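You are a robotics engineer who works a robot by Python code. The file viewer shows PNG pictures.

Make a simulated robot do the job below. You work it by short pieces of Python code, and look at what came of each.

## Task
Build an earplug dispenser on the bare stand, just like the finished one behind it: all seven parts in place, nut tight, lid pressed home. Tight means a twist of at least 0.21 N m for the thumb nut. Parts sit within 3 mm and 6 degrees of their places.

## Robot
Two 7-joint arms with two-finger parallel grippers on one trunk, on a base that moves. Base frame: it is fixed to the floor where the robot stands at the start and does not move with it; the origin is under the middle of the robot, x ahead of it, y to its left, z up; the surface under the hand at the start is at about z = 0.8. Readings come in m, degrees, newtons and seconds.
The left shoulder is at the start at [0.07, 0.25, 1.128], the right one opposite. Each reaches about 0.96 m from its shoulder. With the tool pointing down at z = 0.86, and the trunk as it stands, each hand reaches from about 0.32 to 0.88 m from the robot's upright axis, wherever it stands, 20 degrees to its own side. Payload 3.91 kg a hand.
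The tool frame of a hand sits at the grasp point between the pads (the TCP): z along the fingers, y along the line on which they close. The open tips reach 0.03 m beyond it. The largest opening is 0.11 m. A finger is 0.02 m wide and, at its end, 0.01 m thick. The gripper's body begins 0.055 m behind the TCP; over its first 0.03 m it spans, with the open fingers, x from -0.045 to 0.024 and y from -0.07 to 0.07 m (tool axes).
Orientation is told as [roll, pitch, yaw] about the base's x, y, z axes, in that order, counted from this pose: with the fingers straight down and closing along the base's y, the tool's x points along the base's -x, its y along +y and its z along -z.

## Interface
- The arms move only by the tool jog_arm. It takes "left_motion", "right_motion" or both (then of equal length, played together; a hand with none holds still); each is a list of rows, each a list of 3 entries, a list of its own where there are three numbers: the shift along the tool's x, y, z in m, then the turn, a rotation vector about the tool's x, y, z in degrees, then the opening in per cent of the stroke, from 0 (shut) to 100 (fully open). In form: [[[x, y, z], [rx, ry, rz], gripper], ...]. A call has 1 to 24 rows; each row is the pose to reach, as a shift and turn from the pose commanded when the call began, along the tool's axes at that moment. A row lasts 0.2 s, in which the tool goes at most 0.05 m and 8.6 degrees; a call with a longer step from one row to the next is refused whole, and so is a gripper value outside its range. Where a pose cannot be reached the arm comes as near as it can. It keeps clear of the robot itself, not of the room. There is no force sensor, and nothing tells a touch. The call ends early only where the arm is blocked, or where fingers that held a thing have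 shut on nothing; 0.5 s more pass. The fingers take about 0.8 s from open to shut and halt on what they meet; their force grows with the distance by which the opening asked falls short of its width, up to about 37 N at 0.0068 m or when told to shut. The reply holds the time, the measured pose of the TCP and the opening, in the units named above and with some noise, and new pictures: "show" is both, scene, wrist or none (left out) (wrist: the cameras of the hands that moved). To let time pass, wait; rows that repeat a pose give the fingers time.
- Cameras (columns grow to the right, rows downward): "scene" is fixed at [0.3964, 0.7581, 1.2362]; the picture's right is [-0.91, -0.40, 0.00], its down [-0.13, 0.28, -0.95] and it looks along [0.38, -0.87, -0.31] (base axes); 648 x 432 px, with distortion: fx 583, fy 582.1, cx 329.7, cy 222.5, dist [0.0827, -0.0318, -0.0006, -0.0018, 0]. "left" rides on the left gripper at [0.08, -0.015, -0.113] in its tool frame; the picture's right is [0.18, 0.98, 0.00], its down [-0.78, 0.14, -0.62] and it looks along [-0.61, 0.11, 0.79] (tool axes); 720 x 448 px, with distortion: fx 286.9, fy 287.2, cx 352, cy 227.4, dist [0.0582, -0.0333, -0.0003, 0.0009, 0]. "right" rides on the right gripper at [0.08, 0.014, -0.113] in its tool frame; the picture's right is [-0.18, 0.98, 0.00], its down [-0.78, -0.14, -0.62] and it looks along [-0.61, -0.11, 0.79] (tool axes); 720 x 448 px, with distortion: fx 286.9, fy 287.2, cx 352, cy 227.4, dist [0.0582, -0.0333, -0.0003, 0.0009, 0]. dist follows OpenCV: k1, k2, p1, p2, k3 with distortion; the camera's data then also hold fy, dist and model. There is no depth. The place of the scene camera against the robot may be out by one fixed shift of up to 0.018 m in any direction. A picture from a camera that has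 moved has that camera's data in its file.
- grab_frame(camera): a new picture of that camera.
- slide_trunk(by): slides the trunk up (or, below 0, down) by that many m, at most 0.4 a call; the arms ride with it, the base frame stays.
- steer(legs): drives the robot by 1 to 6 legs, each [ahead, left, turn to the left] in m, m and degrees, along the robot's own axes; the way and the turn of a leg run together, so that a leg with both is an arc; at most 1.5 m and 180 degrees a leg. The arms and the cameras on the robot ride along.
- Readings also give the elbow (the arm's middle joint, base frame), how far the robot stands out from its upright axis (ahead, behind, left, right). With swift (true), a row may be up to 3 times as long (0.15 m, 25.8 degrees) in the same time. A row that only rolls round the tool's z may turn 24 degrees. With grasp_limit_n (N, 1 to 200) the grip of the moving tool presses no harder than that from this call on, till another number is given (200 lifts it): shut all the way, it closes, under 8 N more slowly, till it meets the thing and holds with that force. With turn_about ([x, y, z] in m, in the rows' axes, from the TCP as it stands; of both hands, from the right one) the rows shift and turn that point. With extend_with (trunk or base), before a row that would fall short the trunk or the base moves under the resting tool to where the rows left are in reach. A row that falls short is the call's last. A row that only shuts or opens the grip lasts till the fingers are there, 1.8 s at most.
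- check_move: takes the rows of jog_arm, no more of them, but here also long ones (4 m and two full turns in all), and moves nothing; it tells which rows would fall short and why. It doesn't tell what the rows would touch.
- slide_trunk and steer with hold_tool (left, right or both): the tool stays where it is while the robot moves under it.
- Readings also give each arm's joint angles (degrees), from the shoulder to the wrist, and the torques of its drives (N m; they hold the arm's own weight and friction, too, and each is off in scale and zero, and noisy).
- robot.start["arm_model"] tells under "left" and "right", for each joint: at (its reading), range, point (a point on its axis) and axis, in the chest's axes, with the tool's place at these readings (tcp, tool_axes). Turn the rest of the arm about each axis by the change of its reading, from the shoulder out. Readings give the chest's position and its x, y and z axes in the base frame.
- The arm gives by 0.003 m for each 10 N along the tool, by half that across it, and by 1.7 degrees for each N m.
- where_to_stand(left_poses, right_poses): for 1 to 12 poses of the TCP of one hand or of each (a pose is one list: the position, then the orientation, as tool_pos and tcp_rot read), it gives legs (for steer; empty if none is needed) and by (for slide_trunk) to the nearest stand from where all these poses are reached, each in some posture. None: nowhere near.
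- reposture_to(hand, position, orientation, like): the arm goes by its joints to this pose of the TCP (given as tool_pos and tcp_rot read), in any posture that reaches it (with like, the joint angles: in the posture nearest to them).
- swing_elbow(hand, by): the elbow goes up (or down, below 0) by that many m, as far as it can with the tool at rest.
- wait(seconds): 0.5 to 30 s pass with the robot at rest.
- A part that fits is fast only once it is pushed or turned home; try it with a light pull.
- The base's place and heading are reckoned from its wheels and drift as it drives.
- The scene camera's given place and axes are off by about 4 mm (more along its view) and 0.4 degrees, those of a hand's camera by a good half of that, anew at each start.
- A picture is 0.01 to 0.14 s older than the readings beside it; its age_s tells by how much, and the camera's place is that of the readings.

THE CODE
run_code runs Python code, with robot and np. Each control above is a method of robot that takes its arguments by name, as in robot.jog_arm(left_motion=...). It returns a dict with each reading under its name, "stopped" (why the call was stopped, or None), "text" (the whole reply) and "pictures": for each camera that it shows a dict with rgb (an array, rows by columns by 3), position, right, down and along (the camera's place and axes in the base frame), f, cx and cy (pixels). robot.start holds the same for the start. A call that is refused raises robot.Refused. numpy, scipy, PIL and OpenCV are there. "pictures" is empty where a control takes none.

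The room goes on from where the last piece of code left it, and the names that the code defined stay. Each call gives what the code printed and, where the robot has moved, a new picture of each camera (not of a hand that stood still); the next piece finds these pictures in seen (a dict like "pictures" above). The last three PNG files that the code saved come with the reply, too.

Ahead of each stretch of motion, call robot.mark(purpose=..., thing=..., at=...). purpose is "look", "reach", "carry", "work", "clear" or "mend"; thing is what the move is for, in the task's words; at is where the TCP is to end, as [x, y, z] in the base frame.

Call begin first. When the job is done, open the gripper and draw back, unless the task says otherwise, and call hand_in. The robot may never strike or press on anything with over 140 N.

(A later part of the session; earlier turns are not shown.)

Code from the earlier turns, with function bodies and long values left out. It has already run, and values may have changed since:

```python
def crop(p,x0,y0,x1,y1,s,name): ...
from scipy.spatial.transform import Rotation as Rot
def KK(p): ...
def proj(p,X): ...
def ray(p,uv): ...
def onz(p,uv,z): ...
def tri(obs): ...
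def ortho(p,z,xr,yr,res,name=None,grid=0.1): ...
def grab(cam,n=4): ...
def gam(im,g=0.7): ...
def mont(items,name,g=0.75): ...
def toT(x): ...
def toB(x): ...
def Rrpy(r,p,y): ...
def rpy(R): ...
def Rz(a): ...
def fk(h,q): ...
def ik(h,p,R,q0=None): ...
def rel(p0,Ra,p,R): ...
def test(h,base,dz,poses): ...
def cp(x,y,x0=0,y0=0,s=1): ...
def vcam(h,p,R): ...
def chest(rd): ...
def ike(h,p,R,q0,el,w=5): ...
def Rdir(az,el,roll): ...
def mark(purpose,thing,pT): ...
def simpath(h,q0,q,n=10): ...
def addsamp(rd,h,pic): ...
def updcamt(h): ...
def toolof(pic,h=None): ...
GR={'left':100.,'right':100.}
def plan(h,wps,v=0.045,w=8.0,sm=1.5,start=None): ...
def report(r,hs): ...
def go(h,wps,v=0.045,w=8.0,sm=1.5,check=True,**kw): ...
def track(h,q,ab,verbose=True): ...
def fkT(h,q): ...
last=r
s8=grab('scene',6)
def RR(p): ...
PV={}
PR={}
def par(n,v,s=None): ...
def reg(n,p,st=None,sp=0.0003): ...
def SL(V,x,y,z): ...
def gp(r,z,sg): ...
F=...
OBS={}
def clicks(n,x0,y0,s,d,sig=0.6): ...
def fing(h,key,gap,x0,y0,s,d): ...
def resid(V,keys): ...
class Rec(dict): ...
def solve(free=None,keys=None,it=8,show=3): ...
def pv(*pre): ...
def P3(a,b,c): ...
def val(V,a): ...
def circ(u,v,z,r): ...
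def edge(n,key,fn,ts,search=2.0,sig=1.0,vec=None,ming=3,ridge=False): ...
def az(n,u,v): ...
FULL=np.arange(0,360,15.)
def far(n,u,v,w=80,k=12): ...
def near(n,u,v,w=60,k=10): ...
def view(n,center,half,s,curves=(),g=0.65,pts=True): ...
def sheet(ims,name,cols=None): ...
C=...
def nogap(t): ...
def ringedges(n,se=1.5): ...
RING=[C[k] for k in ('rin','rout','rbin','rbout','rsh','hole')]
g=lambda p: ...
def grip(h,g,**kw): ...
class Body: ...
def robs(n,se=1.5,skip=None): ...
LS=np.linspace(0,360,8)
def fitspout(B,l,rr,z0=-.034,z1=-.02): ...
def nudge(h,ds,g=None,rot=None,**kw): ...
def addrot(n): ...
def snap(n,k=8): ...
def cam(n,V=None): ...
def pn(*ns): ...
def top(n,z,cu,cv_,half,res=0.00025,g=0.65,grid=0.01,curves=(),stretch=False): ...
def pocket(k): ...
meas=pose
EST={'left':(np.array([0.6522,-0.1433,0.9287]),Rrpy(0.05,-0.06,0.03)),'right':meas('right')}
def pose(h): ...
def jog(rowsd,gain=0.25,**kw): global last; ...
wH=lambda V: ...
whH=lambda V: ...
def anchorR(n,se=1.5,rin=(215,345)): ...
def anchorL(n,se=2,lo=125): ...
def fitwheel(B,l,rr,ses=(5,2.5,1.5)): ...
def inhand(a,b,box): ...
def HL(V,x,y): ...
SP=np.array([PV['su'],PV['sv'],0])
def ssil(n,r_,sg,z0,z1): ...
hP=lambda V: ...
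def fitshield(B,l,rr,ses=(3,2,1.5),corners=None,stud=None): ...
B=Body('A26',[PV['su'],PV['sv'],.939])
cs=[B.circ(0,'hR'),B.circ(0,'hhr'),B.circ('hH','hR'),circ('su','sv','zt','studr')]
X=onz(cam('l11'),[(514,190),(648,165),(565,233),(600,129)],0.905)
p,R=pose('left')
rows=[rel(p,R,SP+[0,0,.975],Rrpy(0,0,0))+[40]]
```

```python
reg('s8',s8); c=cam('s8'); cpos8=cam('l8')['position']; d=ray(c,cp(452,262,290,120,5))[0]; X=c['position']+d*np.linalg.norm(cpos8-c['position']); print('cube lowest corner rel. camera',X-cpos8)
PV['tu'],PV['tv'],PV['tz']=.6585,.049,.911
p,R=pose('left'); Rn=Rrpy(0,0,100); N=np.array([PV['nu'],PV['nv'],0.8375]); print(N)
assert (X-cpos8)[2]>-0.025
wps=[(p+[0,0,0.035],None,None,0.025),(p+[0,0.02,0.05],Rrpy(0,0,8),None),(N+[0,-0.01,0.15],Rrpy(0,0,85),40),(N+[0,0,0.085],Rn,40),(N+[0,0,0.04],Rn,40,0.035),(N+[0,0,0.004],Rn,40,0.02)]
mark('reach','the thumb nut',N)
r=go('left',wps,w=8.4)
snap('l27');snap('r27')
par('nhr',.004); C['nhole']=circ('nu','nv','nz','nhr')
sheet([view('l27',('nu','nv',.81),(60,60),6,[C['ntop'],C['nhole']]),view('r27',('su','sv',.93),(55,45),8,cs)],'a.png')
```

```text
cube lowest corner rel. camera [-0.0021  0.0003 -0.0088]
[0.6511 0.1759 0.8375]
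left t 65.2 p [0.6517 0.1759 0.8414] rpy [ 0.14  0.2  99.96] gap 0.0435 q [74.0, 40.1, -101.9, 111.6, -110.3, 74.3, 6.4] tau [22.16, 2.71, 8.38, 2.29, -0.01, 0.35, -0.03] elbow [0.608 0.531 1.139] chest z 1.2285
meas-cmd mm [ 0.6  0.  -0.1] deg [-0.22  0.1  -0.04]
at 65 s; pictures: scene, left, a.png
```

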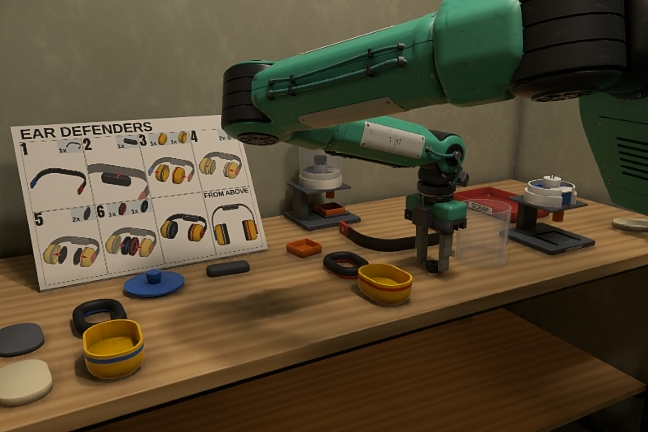

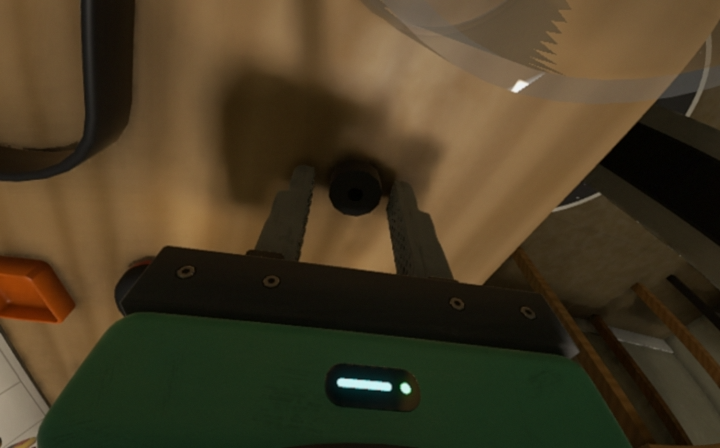

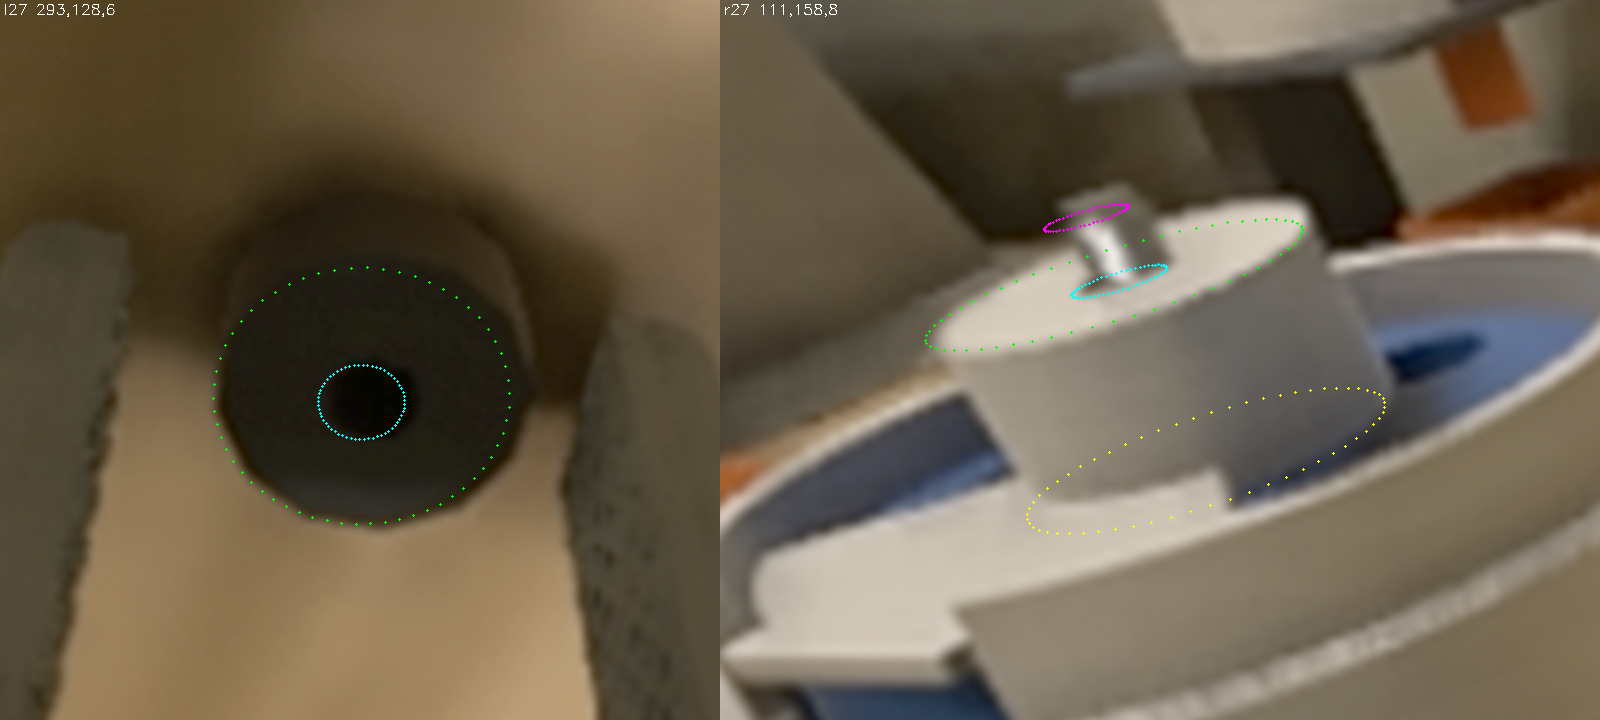

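```python
def drift(a,b):
    print('stand',inhand(a,b,(88,245,225,284)),'deck',inhand(a,b,(235,208,280,232)),'poster',inhand(a,b,(5,120,60,215)),'scrap',inhand(a,b,(325,178,382,240)),'pad',inhand(a,b,(460,150,560,230)))
drift('r16','r21'); drift('r21','r27')
par('na',0.0); PV['nr']=.0145
def ngon(u,v,z,a):
    def f(V,t):
        th=np.radians(t); rr=V['nr']/np.cos((th+np.pi/12)%(np.pi/6)-np.pi/12); th=th+val(V,a)
        return np.stack([val(V,u)+rr*np.cos(th),val(V,v)+rr*np.sin(th),val(V,z)+0*th],-1)
    return f
for k in [k for k in OBS if k[1]=='nut']: del OBS[k]
for se in (3,1.5):
    edge('l27','ntop',C['ntop'],far('l27','nu','nv',85,24),se,ming=1); edge('l27','nhole',C['nhole'],FULL,se,ming=.7,vec=(1,1,1))
    for n in ('l8','r2','r1','l1','l7','r4','r3'): edge(n,'nhole',C['nhole'],FULL[::3],1.5,vec=(1,1,1))
    anchorR('r27',se); solve(it=3)
pv('n*','l27*','r27*','ztab')
def true_tool(n):
    c=cam(n); t=cam('T'+c['cam']); R=c['R'].T@t['R']; return c['position']-R@t['position'],R
pt,Rt=true_tool('l27'); print('nut in tool',Rt.T@(F['nut'](PV)-pt)*1e3,'world',(F['nut'](PV)-pt)*1e3)
X=onz(cam('l27'),OBS[('l27','ntop')][2],PV['nz'])-F['nut'](PV); an=np.arctan2(X[:,1],X[:,0]); rr=np.hypot(X[:,0],X[:,1])
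co=np.linalg.lstsq(np.c_[np.ones_like(an),np.cos(an),np.sin(an),np.cos(12*an),np.sin(12*an)],rr,rcond=None)[0]; print(co*1e3,'vertex at',np.degrees(np.arctan2(co[4],co[3]))/12)
sheet([top('l27',PV['nz'],PV['nu'],PV['nv'],0.03,0.0001,g=.4,grid=0.005,curves=[C['ntop'],C['nhole']])],'a.png')
```

```text
stand (0.8946668440991538, array([1.8168, 0.7613], dtype=float32)) deck (0.4486747199840087, array([-2.2621, -4.7858], dtype=float32)) poster (0.9802623979259318, array([-0.056 , -0.4751], dtype=float32)) scrap (0.9715105083673674, array([0.7577, 0.4999], dtype=float32)) pad (0.9943815300778661, array([1.2595, 0.5743], dtype=float32))
stand (0.945186047581388, array([-0.9089, -0.4151], dtype=float32)) deck (0.9760454049244573, array([-0.9288, -0.1947], dtype=float32)) poster (0.48339994061206937, array([-1.4868, -1.8818], dtype=float32)) scrap (0.997339723171815, array([-0.5021, -0.106 ], dtype=float32)) pad (0.992932625828242, array([-0.7097, -0.2987], dtype=float32))
rms px 0.29 [(1.42, ('l1', 'whub')), (1.26, ('r1', 'dFL')), (1.16, ('r0', 'dBL'))]
rms px 0.29 [(1.43, ('l1', 'whub')), (1.25, ('r1', 'dFL')), (1.16, ('r0', 'dBL'))]
ztab=800.0(0.6)  nu=650.4(0.4)  nv=175.5(0.3)  nz=817.3(0.6)  nr=14.5(0.2)  l27_0=0.2(0.4)  l27_1=0.2(0.4)  l27_2=-0.1(0.5)  l27_r0=0.0(1.3)  l27_r1=0.2(1.3)  l27_r2=0.0(1.3)  r27_0=-0.6(0.4)  r27_1=0.8(0.5)  r27_2=0.0(0.4)  r27_r0=0.2(1.2)  r27_r1=1.2(1.1)  r27_r2=0.4(1.2)  nhr=4.1(0.1)  na=0.0(0.0)
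nut in tool [ 0.2717  1.5821 23.9872] world [ -1.5508  -0.6308 -23.9825]
[14.5204 -0.0448 -0.0272  0.087  -0.1822] vertex at -5.373448851462439
at 65 s; pictures: a.png
```

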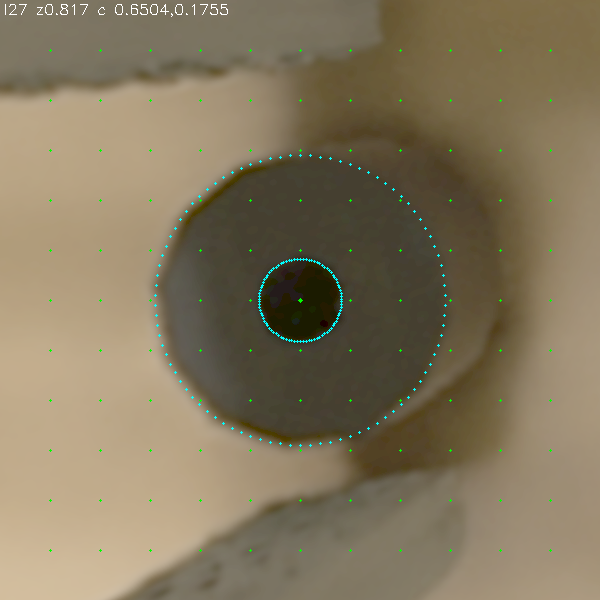

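```python
r=nudge('left',[(-1,-.4,-3),(-1.5,-.6,-5.5)])
r=grip('left',0,grasp_limit_n=200)
assert 0.024<r['left_finger_gap']<0.031
p,R=pose('left'); SP=np.array([PV['su'],PV['sv'],0]); Rn2=Rrpy(0,0,250)
mark('carry','the thumb nut',SP+[0,0,0.98])
wps=[(p+[0,0,0.045],None,None,0.035),(p+[0,-0.005,0.155],Rrpy(0,0,135),None),(SP+[0,0.02,1.01],Rrpy(0,0,232),None),(SP+[0,0,0.998],Rrpy(0,0,244),None),(SP+[0,0,0.987],Rn2,None,0.015)]
r=go('left',wps,w=8.5)
snap('l28');snap('r28')
B=Body('A28',[PV['su'],PV['sv'],.9685]); par('nH',-.0173); par('nk',-.0125); par('nnr',.009)
cs=[B.circ(0,'nr'),B.circ(0,'nhr'),B.circ('nH','nnr'),circ('su','sv','zt','studr'),B.circ('nk','nr')]
sheet([view('l28',('su','sv',.94),(85,90),5,cs+RING[:2]),view('r28',('su','sv',.95),(50,50),9,cs)],'a.png')
```

```text
left t 66.1 p [0.6501 0.1748 0.836 ] rpy [ 0.15  0.16 99.94] gap 0.0435 q [73.4, 39.8, -102.1, 111.3, -110.9, 73.9, 6.6] tau [22.74, 3.63, 7.99, 1.38, -0.16, 0.02, -0.11] elbow [0.61  0.529 1.133] chest z 1.2285
meas-cmd mm [ 0.4 -0.5  0.1] deg [-0.13  0.1  -0.05]
moved mm [-1.4105 -0.7324 -5.4865]
left t 67.1 p [0.6497 0.1757 0.8364] rpy [-0.18 -0.17 99.92] gap 0.0289 q [73.5, 39.7, -102.2, 111.4, -111.2, 74.2, 6.9] tau [22.28, 2.71, 7.75, 2.34, 0.04, 0.14, -0.07] elbow [0.608 0.529 1.136] chest z 1.2285
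meas-cmd mm [-0.1  0.5  0.4] deg [ 0.29 -0.2  -0.06]
left t 72.4 p [ 0.6737 -0.142   0.9874] rpy [   0.39    0.22 -110.01] gap 0.0289 q [82.8, -3.9, -88.2, 74.3, -98.2, 90.2, 158.8] tau [27.19, -0.49, 8.92, 1.41, 0.04, 0.09, -0.16] elbow [0.644 0.232 1.179] chest z 1.228
meas-cmd mm [0.2 0.8 0.4] deg [ 0.08 -0.44 -0.01]
at 72 s; pictures: scene, left, a.png
```

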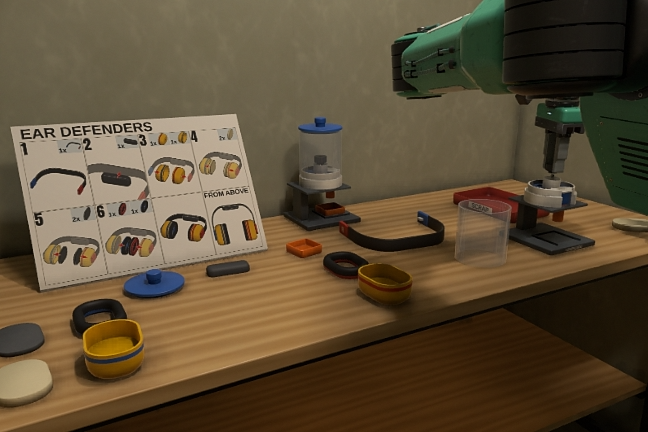

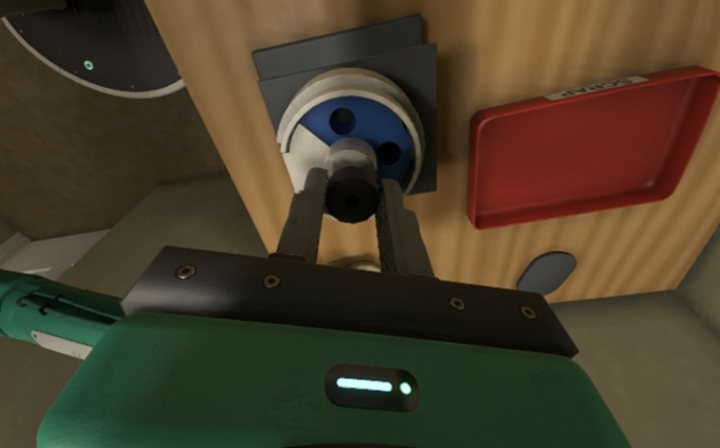

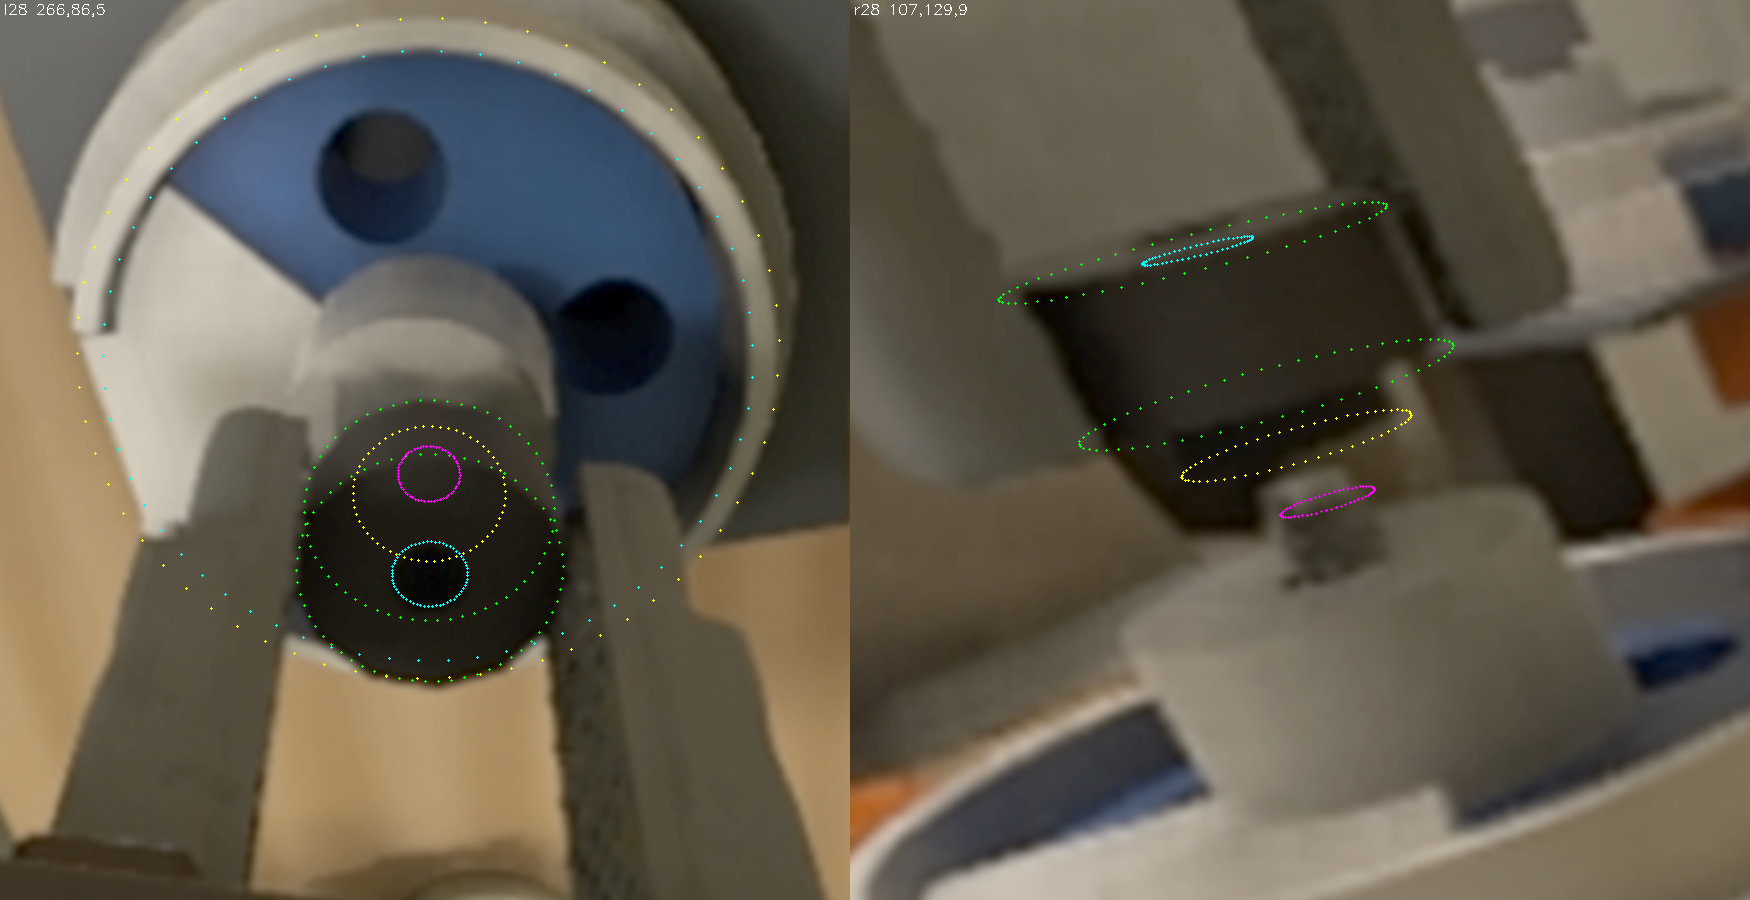

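```python
def anchorL2(n,se=2,w=85):
    T=nogap(near(n,'su','sv',w,30))
    edge(n,'rin',C['rin'],T,se,vec=(1,1,1)); edge(n,'rbout',C['rbout'],nogap(near(n,'su','sv',60,20)),se,vec=(-1,-1,0))
PR['A28a']=(0,.008);PR['A28b']=(0,.008)
def fitnut(B,l,rr,ses=(3,2,1.5),stud=True):
    for se in ses:
        anchorL2(l,se); anchorR(rr,se)
        n=l; edge(n,'Atop',B.circ(0,'nr'),B.az(n)+180+np.linspace(-50,50,14),se,ming=2); edge(n,'Ahole',B.circ(0,'nhr'),FULL,se,vec=(1,1,1),ming=.7); edge(n,'Ak',B.circ('nk','nr'),B.az(n)+np.linspace(-60,60,14),se,ming=1,vec=(1,1,1))
        n=rr; edge(n,'Atop',B.circ(0,'nr'),B.az(n)+np.linspace(-55,75,10),se,ming=1); edge(n,'Abot',B.circ('nH','nnr'),B.az(n)+np.linspace(-15,70,8),se,ming=1.5)
        edge(n,'As1',B.sil(n,'nnr',1,-.0165,-.0135),LS[::2],se)
        if stud:
            edge(n,'stud-1',ssil(n,'studr',-1,.943,.9455),LS[::2],1.5)
        solve(it=3,free=B.names()+['nH','nk','nnr']+pn(l,rr))
    solve(it=2); pv(B.pre+'*','su','sv','zt','nH','nk','nnr',l+'*',rr+'*')
    print('nut bottom-stud',(B.pt(PV,0,0,PV['nH'])-F['tip'](PV))*1e3)
    pt,Rt=true_tool(l); print('nut top in tool',Rt.T@(B.pt(PV,0,0,0)-pt)*1e3,'tool',pt,Rt[:,2])
    cs=[B.circ(0,'nr'),B.circ(0,'nhr'),B.circ('nH','nnr'),circ('su','sv','zt','studr'),B.circ('nk','nr')]
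    sheet([view(l,('su','sv',.94),(85,90),5,cs+RING[:1]),view(rr,('su','sv',.95),(40,40),11,cs,g=.45)],'a.png')
fitnut(B,'l28','r28')
```

```text
rms px 0.68 [(1.51, ('r28', 'Abot')), (1.34, ('r28', 'As1')), (1.3, ('r28', 'Atop'))]
rms px 0.42 [(0.91, ('r28', 'stud-1')), (0.83, ('r28', 'Abot')), (0.66, ('r28', 'rsh'))]
rms px 0.34 [(0.91, ('r28', 'stud-1')), (0.55, ('r28', 'Abot')), (0.48, ('r28', 'rsh'))]
rms px 0.29 [(1.42, ('l1', 'whub')), (1.26, ('r1', 'dFL')), (1.17, ('r0', 'dBL'))]
su=673.4(0.3)  sv=-142.8(0.2)  zt=946.0(0.5)  l28_0=0.4(0.4)  l28_1=-0.2(0.4)  l28_2=-0.2(0.5)  l28_r0=0.2(1.2)  l28_r1=-0.3(1.2)  l28_r2=-0.0(1.3)  r28_0=0.4(0.4)  r28_1=-0.6(0.5)  r28_2=-0.5(0.4)  r28_r0=0.2(1.2)  r28_r1=-0.9(1.1)  r28_r2=0.1(1.2)  A28u=673.9(0.3)  A28v=-143.1(0.4)  A28z=969.3(0.4)  A28a=-1.7(7.4)  A28b=0.9(7.7)  nH=-17.7(0.4)  nk=-13.7(0.7)  nnr=10.8(0.5)
nut bottom-stud [ 0.5421 -0.399   5.582 ]
nut top in tool [-0.9138  0.0074 17.9084] tool [ 0.6741 -0.1423  0.9872] [ 0.008   0.0011 -1.    ]
at 72 s; pictures: a.png
```

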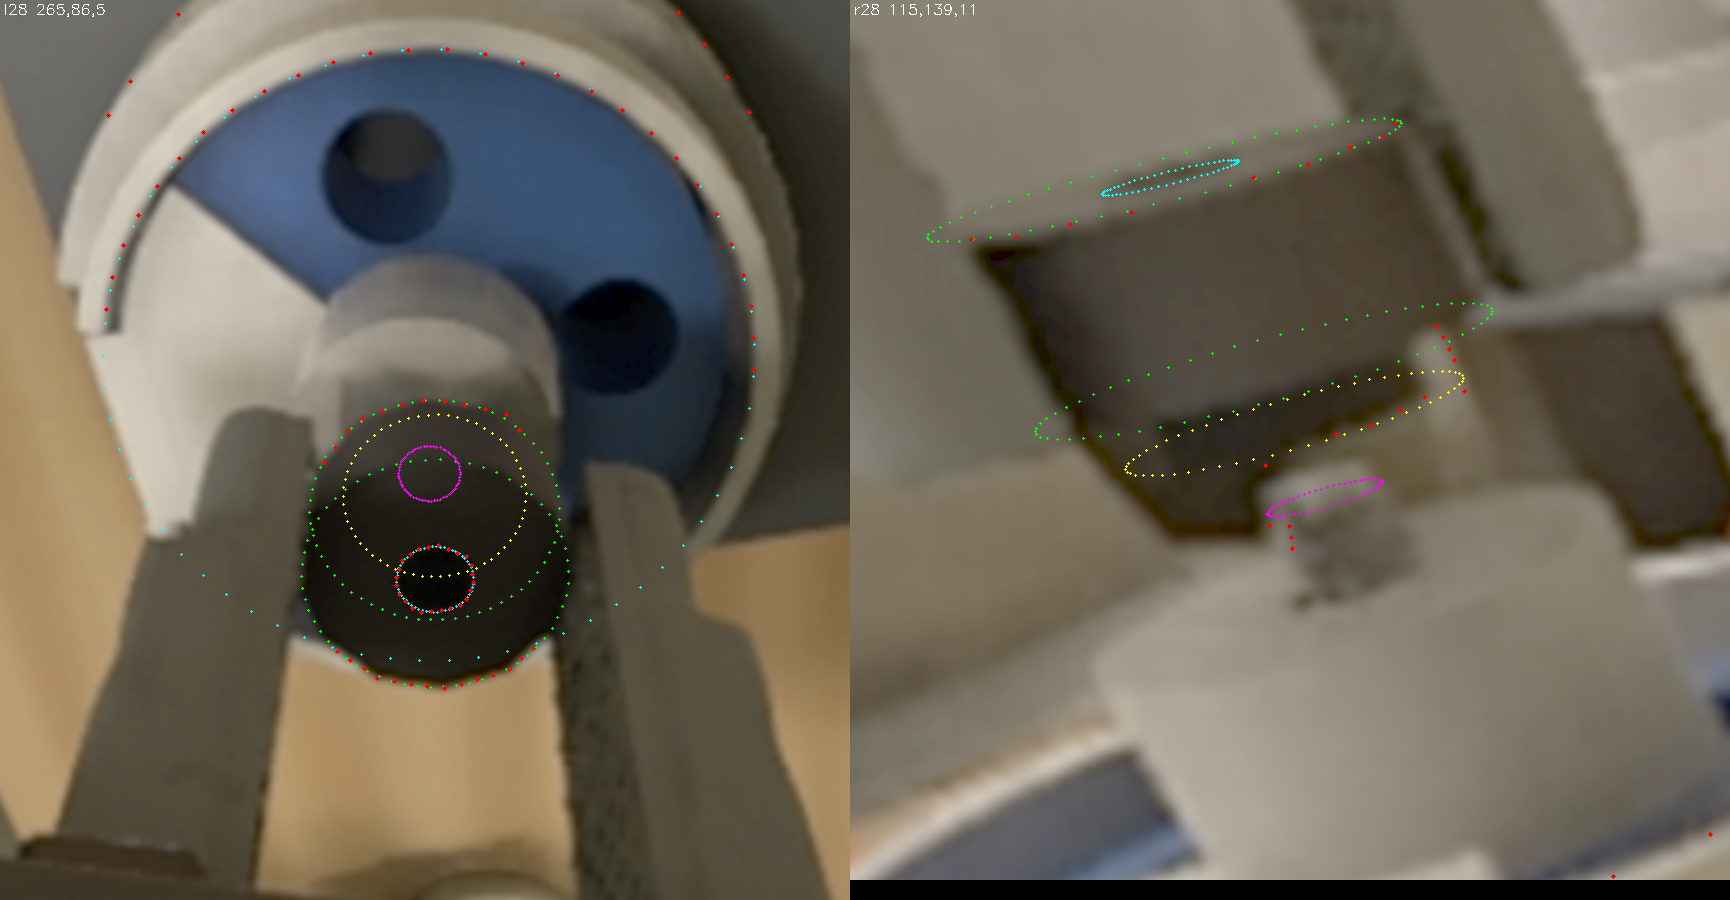

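```python
for k in (('r28','As1'),('r28','stud-1')): OBS.pop(k,None)
PV['nnr']=.009; PR['nnr']=(.009,.0003); solve(it=2); off=(B.pt(PV,0,0,PV['nH'])-F['tip'](PV))*1e3; print(off)
def fitnut(B,l,rr,ses=(3,2,1.5),full=False,show=True):
    for k in 'ab': PR[B.pre+k]=(0,.01)
    for se in ses:
        anchorL2(l,se); anchorR(rr,se)
        n=l; edge(n,'Atop',B.circ(0,'nr'),B.az(n)+180+np.linspace(-50,50,14),se,ming=2); edge(n,'Ahole',B.circ(0,'nhr'),FULL,se,vec=(1,1,1),ming=.7); edge(n,'Ak',B.circ('nk','nr'),B.az(n)+np.linspace(-60,60,14),se,ming=1,vec=(1,1,1))
        solve(it=3,free=B.names()+pn(l,rr),show=1)
    pv(B.pre+'*'); print('nut bottom-stud',(B.pt(PV,0,0,PV['nH'])-F['tip'](PV))*1e3)
    pt,Rt=true_tool(l); print('nut top in tool',Rt.T@(B.pt(PV,0,0,0)-pt)*1e3,'tool',pt,Rt[:,2])
    cs=[B.circ(0,'nr'),B.circ(0,'nhr'),B.circ('nH','nnr'),circ('su','sv',.939,'hR'),B.circ('nk','nr')]
    if show: sheet([view(l,('su','sv',.94),(85,90),5,cs+RING[:1]),view(rr,('su','sv',.95),(40,40),11,cs,g=.45)],'a.png')
a,b=-off[0],-off[1]
def nudge(h,ds,g=None,rot=None,**kw):
    p,R=pose(h); rows=[]
    for i,d in enumerate(ds):
        rv=[0,0,0] if rot is None else list(map(float,R.T@np.array(rot[i],float)))
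        rows.append([list(map(float,R.T@(np.array(d)*1e-3))),rv,float(GR[h] if g is None else g)])
    return jog({h:rows},**kw)
r=nudge('left',[(a,b,-2),(a,b,-4),(a,b,-6),(a,b,-8)],rot=[(0,.3,0)]*4,gain=0)
snap('l29');snap('r29'); print(inhand('l28','l29',(335,190,372,218)))
B=Body('A29',[PV['su'],PV['sv'],.9615]); fitnut(B,'l29','r29')
```

```text
rms px 0.29 [(1.42, ('l1', 'whub')), (1.26, ('r1', 'dFL')), (1.17, ('r0', 'dBL'))]
[ 0.5501 -0.414   5.2558]
left t 73.5 p [ 0.6725 -0.1418  0.9798] rpy [  -0.15   -0.16 -110.  ] gap 0.0289 q [82.1, -3.9, -88.4, 73.8, -98.2, 89.7, 158.4] tau [26.11, -0.24, 7.93, 0.5, -0.02, 0.21, -0.1] elbow [0.643 0.228 1.174] chest z 1.2281
meas-cmd mm [-0.5  0.4  0.7] deg [-0.12  0.    0.  ]
(0.9226820866458222, array([0.5068, 0.4265], dtype=float32))
rms px 0.77 [(2.06, ('l29', 'Ak'))]
rms px 0.37 [(0.68, ('l29', 'Ak'))]
rms px 0.34 [(0.61, ('r29', 'rbout'))]
A29u=673.4(0.2)  A29v=-142.6(0.7)  A29z=962.5(1.2)  A29a=0.5(9.7)  A29b=3.1(9.4)
nut bottom-stud [-0.0651  0.0774 -1.5592]
nut top in tool [-0.557  -0.1299 17.1991] tool [ 0.6737 -0.1421  0.9797] [-0.0027 -0.002  -1.    ]
at 74 s; pictures: scene, left, a.png
```

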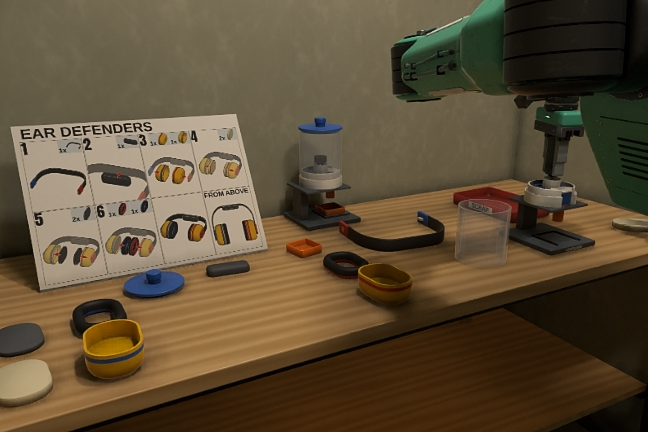

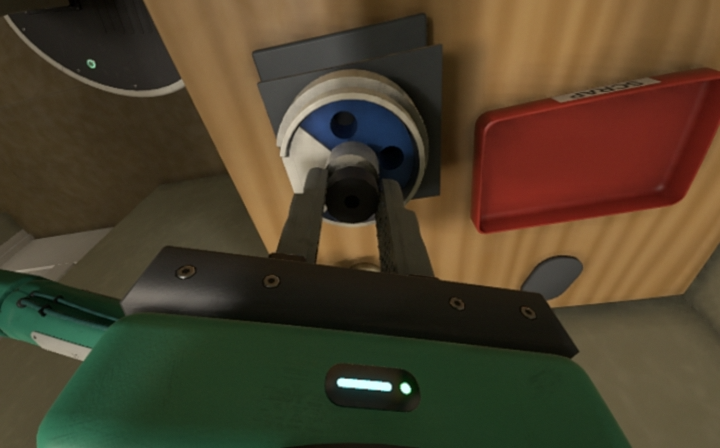

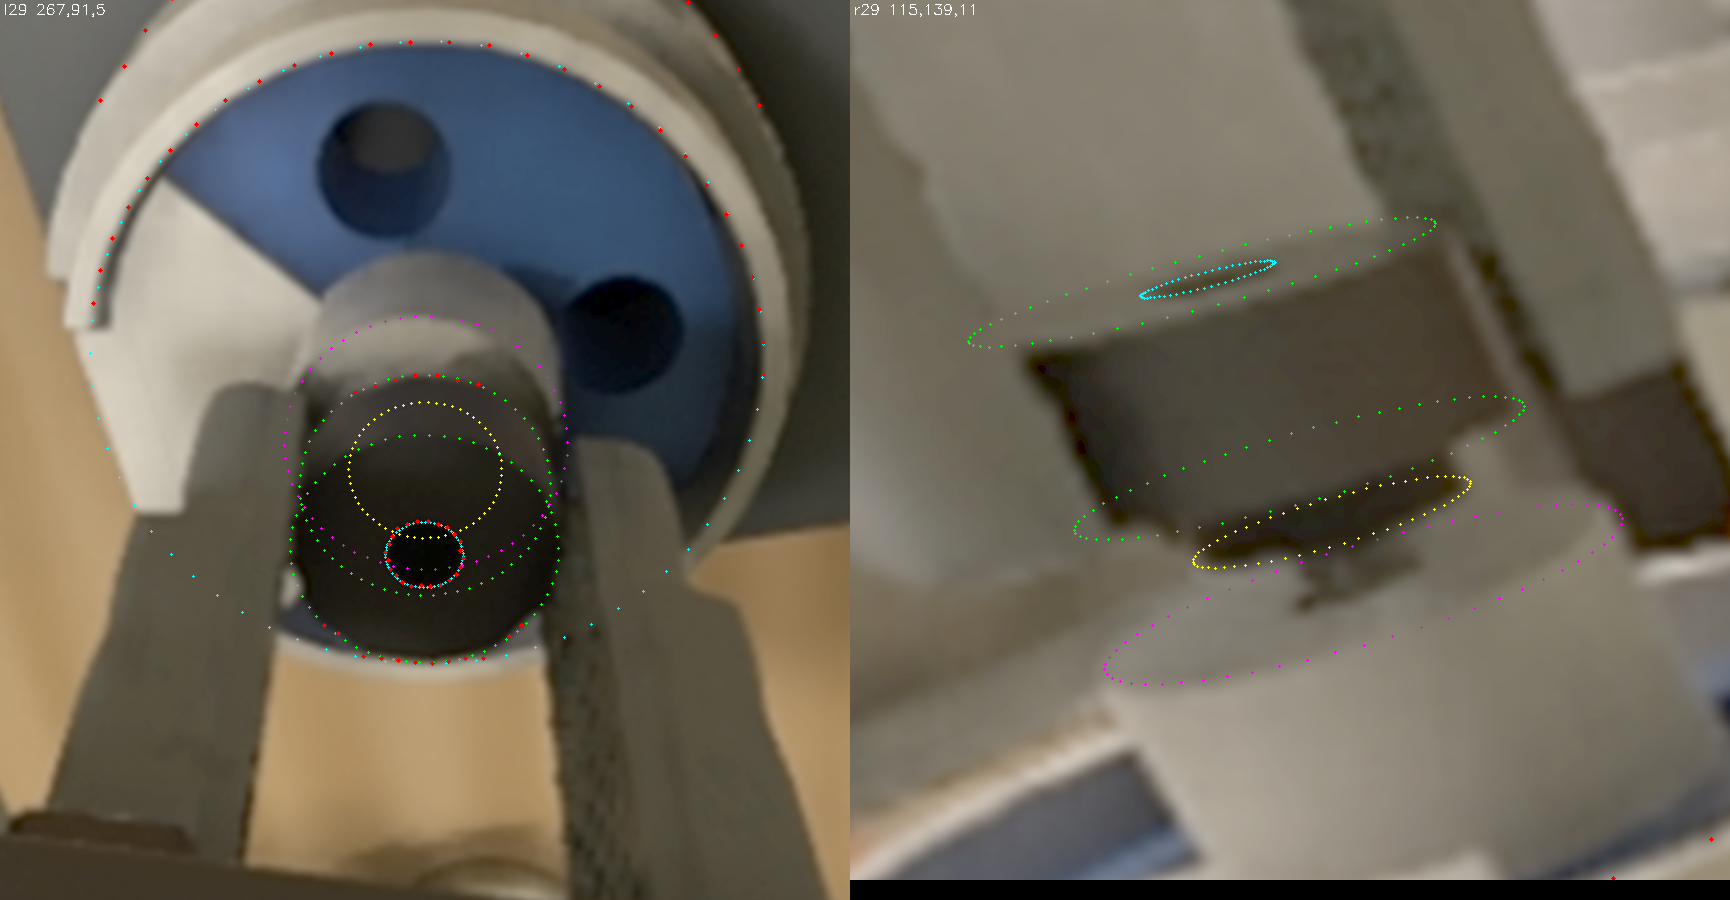

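```python
mark('work','the thumb nut',SP+[0,0,0.975])
def screw(deg,dz0,dz,step=20,ab=(-0.0006,0,0.025),**kw):
    n=int(np.ceil(abs(deg)/step)); rows=[]
    if dz0: rows.append([[0,0,dz0*1e-3],[0,0,0],GR['left']])
    for i in range(1,n+1): rows.append([[0,0,(dz0+dz*i/n)*1e-3],[0,0,deg*i/n],GR['left']])
    global last
    r=robot.jog_arm(left_motion=rows,turn_about=list(ab),**kw); last=r; report(r,['left'])
    p,R=EST['left']; ab=np.array(ab); Q=Rz(deg); p=p+R@(ab+np.array(rows[-1][0])-Q@ab); R=R@Q
    pm,Rm=meas('left'); er=Rot.from_matrix(Rm@R.T).as_rotvec(degrees=True); print('meas-cmd mm',((pm-p)*1e3).round(1),'deg',er.round(2),'cmd z',p[2].round(4))
    EST['left']=(pm,Rm) if (r['stopped'] or 'now the measured' in r['text']) else (p,R)
    return r,er
r,er=screw(90,2.0,0.3,step=15)
snap('l30');snap('r30')
B=Body('A30',[PV['su'],PV['sv'],.960]); PR['A30u']=(PV['su'],.0003); PR['A30v']=(PV['sv'],.0003); fitnut(B,'l30','r30')
```

```text
left t 75.3 p [ 0.6721 -0.143   0.9801] rpy [ -0.18  -0.25 160.41] gap 0.0289 q [84.2, -4.1, -91.3, 73.4, -95.3, 87.6, 69.0] tau [24.82, 0.12, 6.83, 0.05, -0.18, 0.16, -0.16] elbow [0.64  0.226 1.188] chest z 1.2288
meas-cmd mm [-1.2 -0.   3.3] deg [ 0.24 -0.01  0.41] cmd z 0.9768
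rms px 0.86 [(3.89, ('l30', 'Ak'))]
rms px 0.54 [(1.36, ('l30', 'Atop'))]
rms px 0.40 [(0.84, ('l30', 'Atop'))]
A30u=673.5(0.3)  A30v=-142.9(0.2)  A30z=957.7(0.8)  A30a=-0.7(9.8)  A30b=1.2(9.7)
nut bottom-stud [ 0.0774 -0.1774 -6.3612]
nut top in tool [-0.505  -0.0095 21.6508] tool [ 0.674  -0.1432  0.9793] [-0.0018  0.0043 -1.    ]
at 75 s; pictures: scene, left, a.png
```

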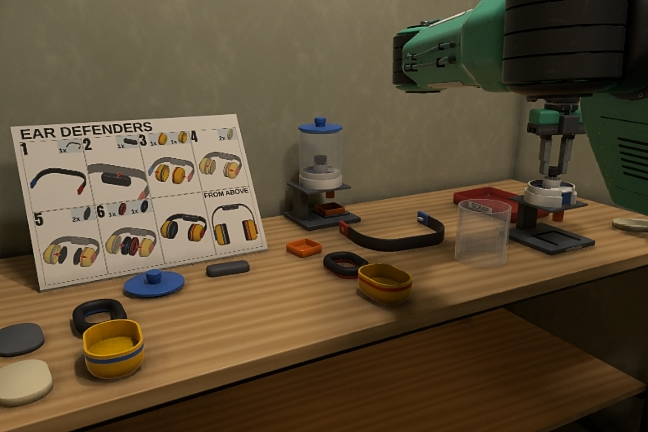

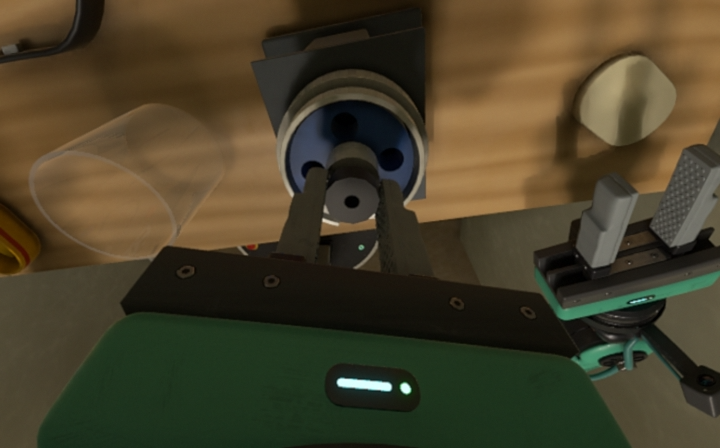

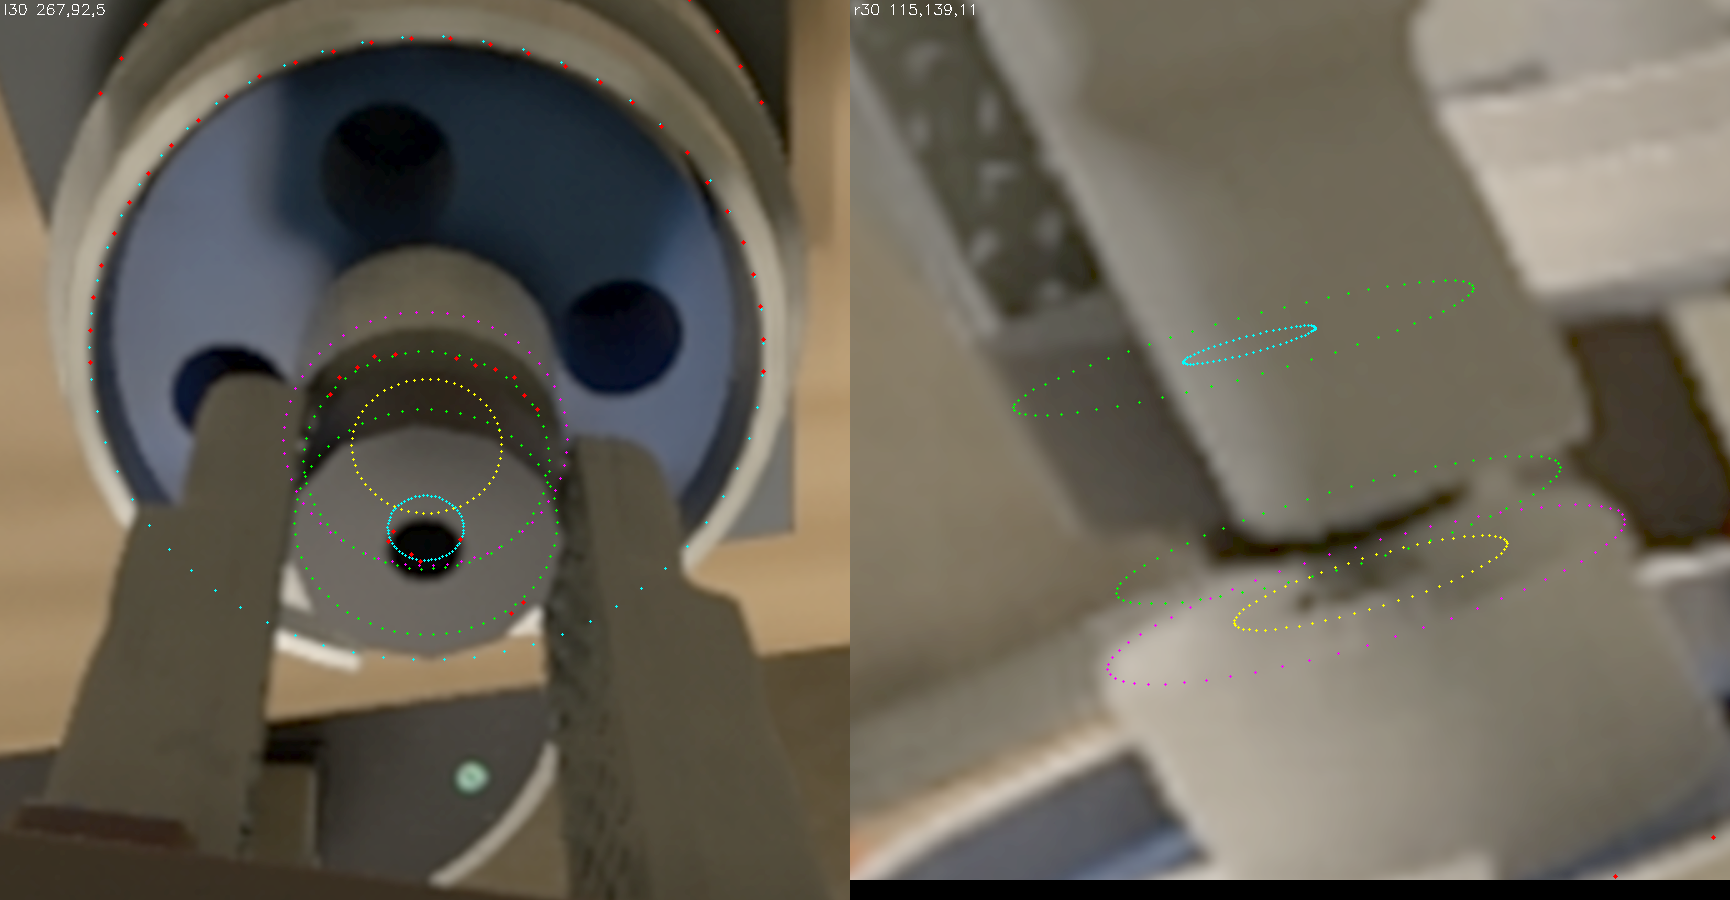

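```python
def nutcheck(i,new=True,show=True):
    l,rr=f'l{i}',f'r{i}'
    if new: snap(l,6);snap(rr,6)
    for k in [k for k in OBS if k[0]==l]: del OBS[k]
    for se in (4,2): anchorL2(l,se); solve(it=3,free=pn(l),show=0)
    pt,Rt=true_tool(l); B=Body(f'A{i}',pt+Rt@NT); PR[B.pre+'u']=(PV['su'],.0002); PR[B.pre+'v']=(PV['sv'],.0002); fitnut(B,l,rr,(3,1.5),show=show); return B
NT=np.array([-.0006,0,.0177])
B=nutcheck(30,False,False)
r,er=screw(120,0,0.3,step=20)
B=nutcheck(31)
```

```text
rms px 0.35 []
rms px 0.34 []
rms px 0.57 [(1.61, ('l30', 'Ak'))]
rms px 0.36 [(0.79, ('l30', 'Ak'))]
A30u=673.4(0.2)  A30v=-142.8(0.1)  A30z=961.9(0.5)  A30a=-2.5(9.3)  A30b=0.6(9.7)
nut bottom-stud [ 0.0488 -0.0575 -2.1321]
nut top in tool [-0.6301 -0.1207 17.4508] tool [ 0.674  -0.1432  0.9793] [-0.0019  0.0043 -1.    ]
left t 76.9 p [ 0.6731 -0.1419  0.9802] rpy [-0.07 -0.03 40.1 ] gap 0.0289 q [85.9, -4.1, -93.7, 73.8, -93.1, 85.5, -50.9] tau [24.35, 1.57, 6.92, 0.01, -0.19, -0.22, -0.21] elbow [0.645 0.229 1.199] chest z 1.2288
meas-cmd mm [0.7 1.3 3.7] deg [-0.06 -0.26  0.1 ] cmd z 0.9765
rms px 0.35 []
rms px 0.41 []
rms px 0.42 [(0.97, ('l31', 'Atop'))]
rms px 0.35 [(0.59, ('l31', 'Atop'))]
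A31u=673.4(0.2)  A31v=-142.7(0.2)  A31z=962.2(0.6)  A31a=-2.8(9.4)  A31b=-0.9(9.5)
nut bottom-stud [ 0.0112  0.0231 -1.8621]
nut top in tool [-0.7627 -0.1352 17.4015] tool [ 0.6727 -0.1431  0.9796] [ 0.0005 -0.0015 -1.    ]
at 77 s; pictures: scene, left, a.png
```

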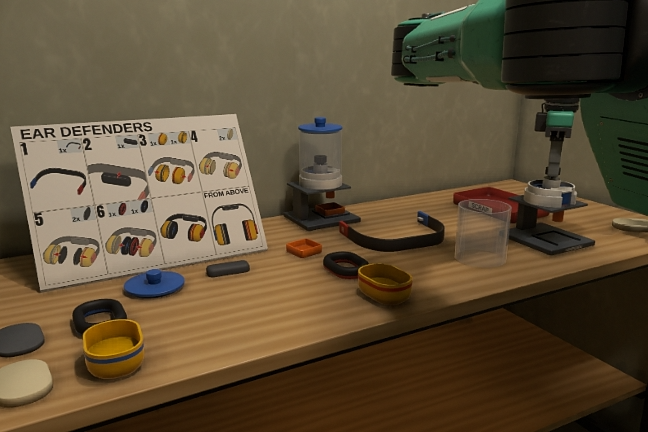

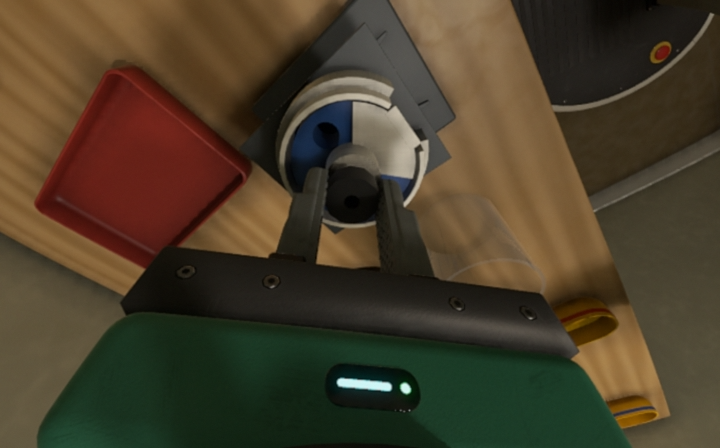

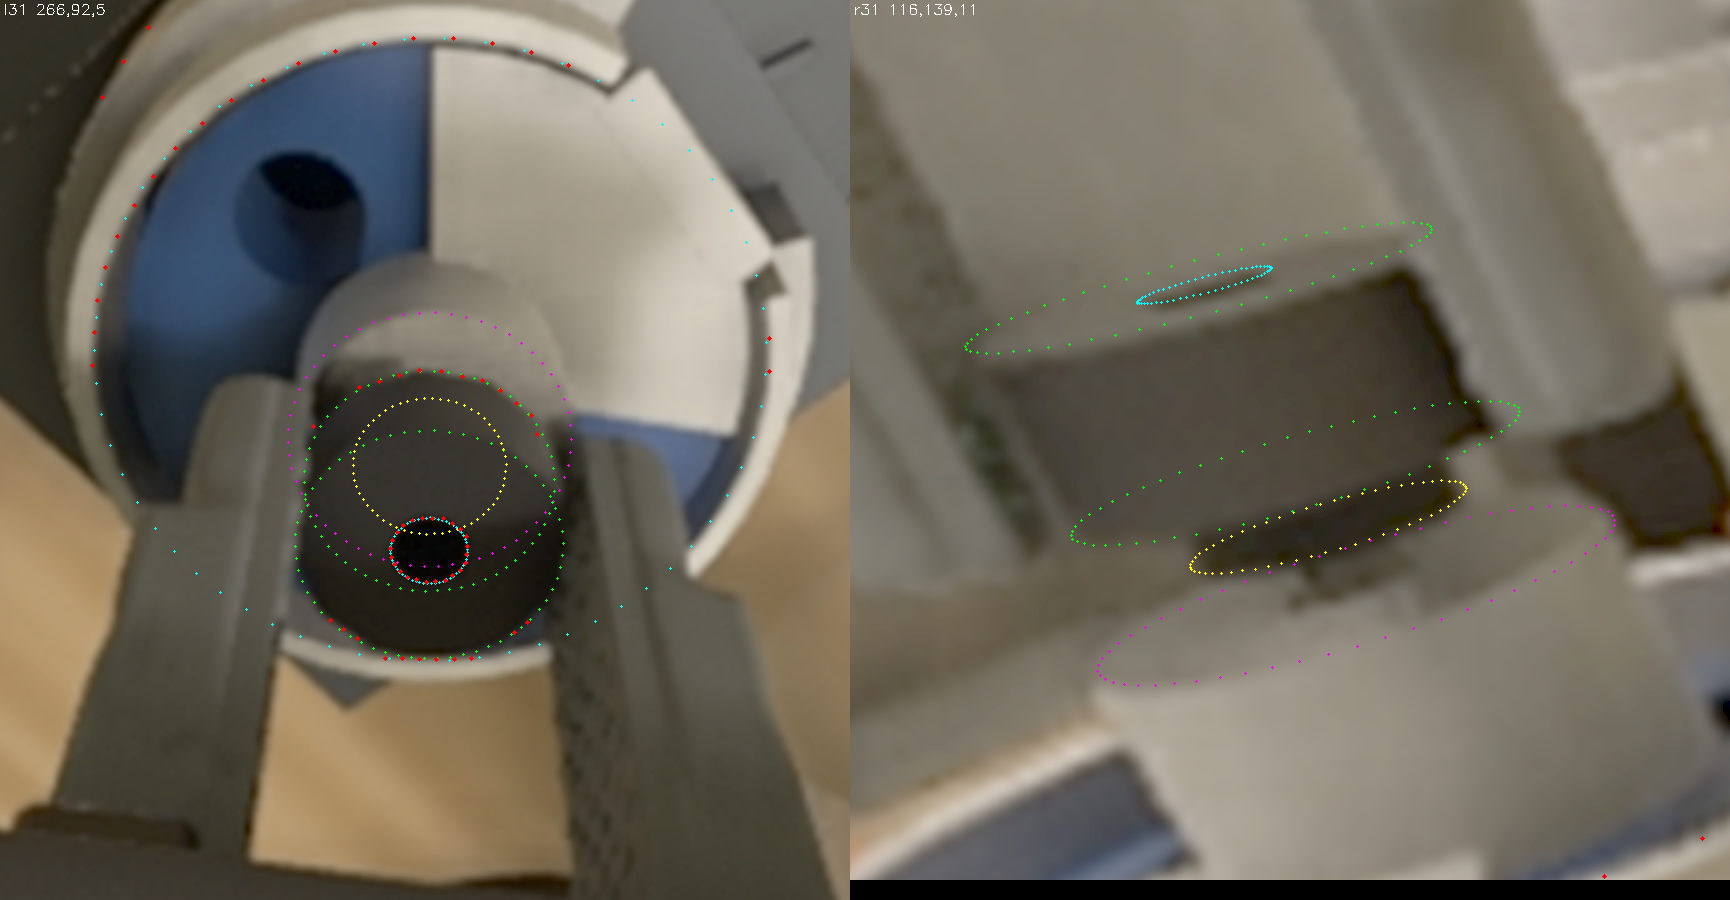

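```python
r,er=screw(116,0,0.2,step=20)
B=nutcheck(32)
```

```text
left t 78.5 p [ 0.672  -0.1427  0.9797] rpy [ -0.09   0.04 -75.51] gap 0.0289 q [87.0, -4.1, -95.1, 73.8, -91.6, 84.3, -166.6] tau [25.45, 1.6, 6.59, -0.45, -0.39, -0.05, -0.09] elbow [0.644 0.224 1.207] chest z 1.2288
meas-cmd mm [-0.7 -0.5  3.4] deg [-0.   -0.1   0.49] cmd z 0.9763
rms px 0.72 []
rms px 0.29 []
rms px 0.53 [(1.29, ('r32', 'rsh'))]
rms px 0.35 [(0.69, ('l32', 'Atop'))]
A32u=673.3(0.2)  A32v=-142.8(0.2)  A32z=962.1(0.6)  A32a=-0.1(9.4)  A32b=3.7(9.3)
nut bottom-stud [-0.0874 -0.0834 -1.8873]
nut top in tool [-0.7589 -0.0531 17.3575] tool [ 0.6732 -0.142   0.9795] [-0.001   0.0006 -1.    ]
at 79 s; pictures: scene, left, a.png
```

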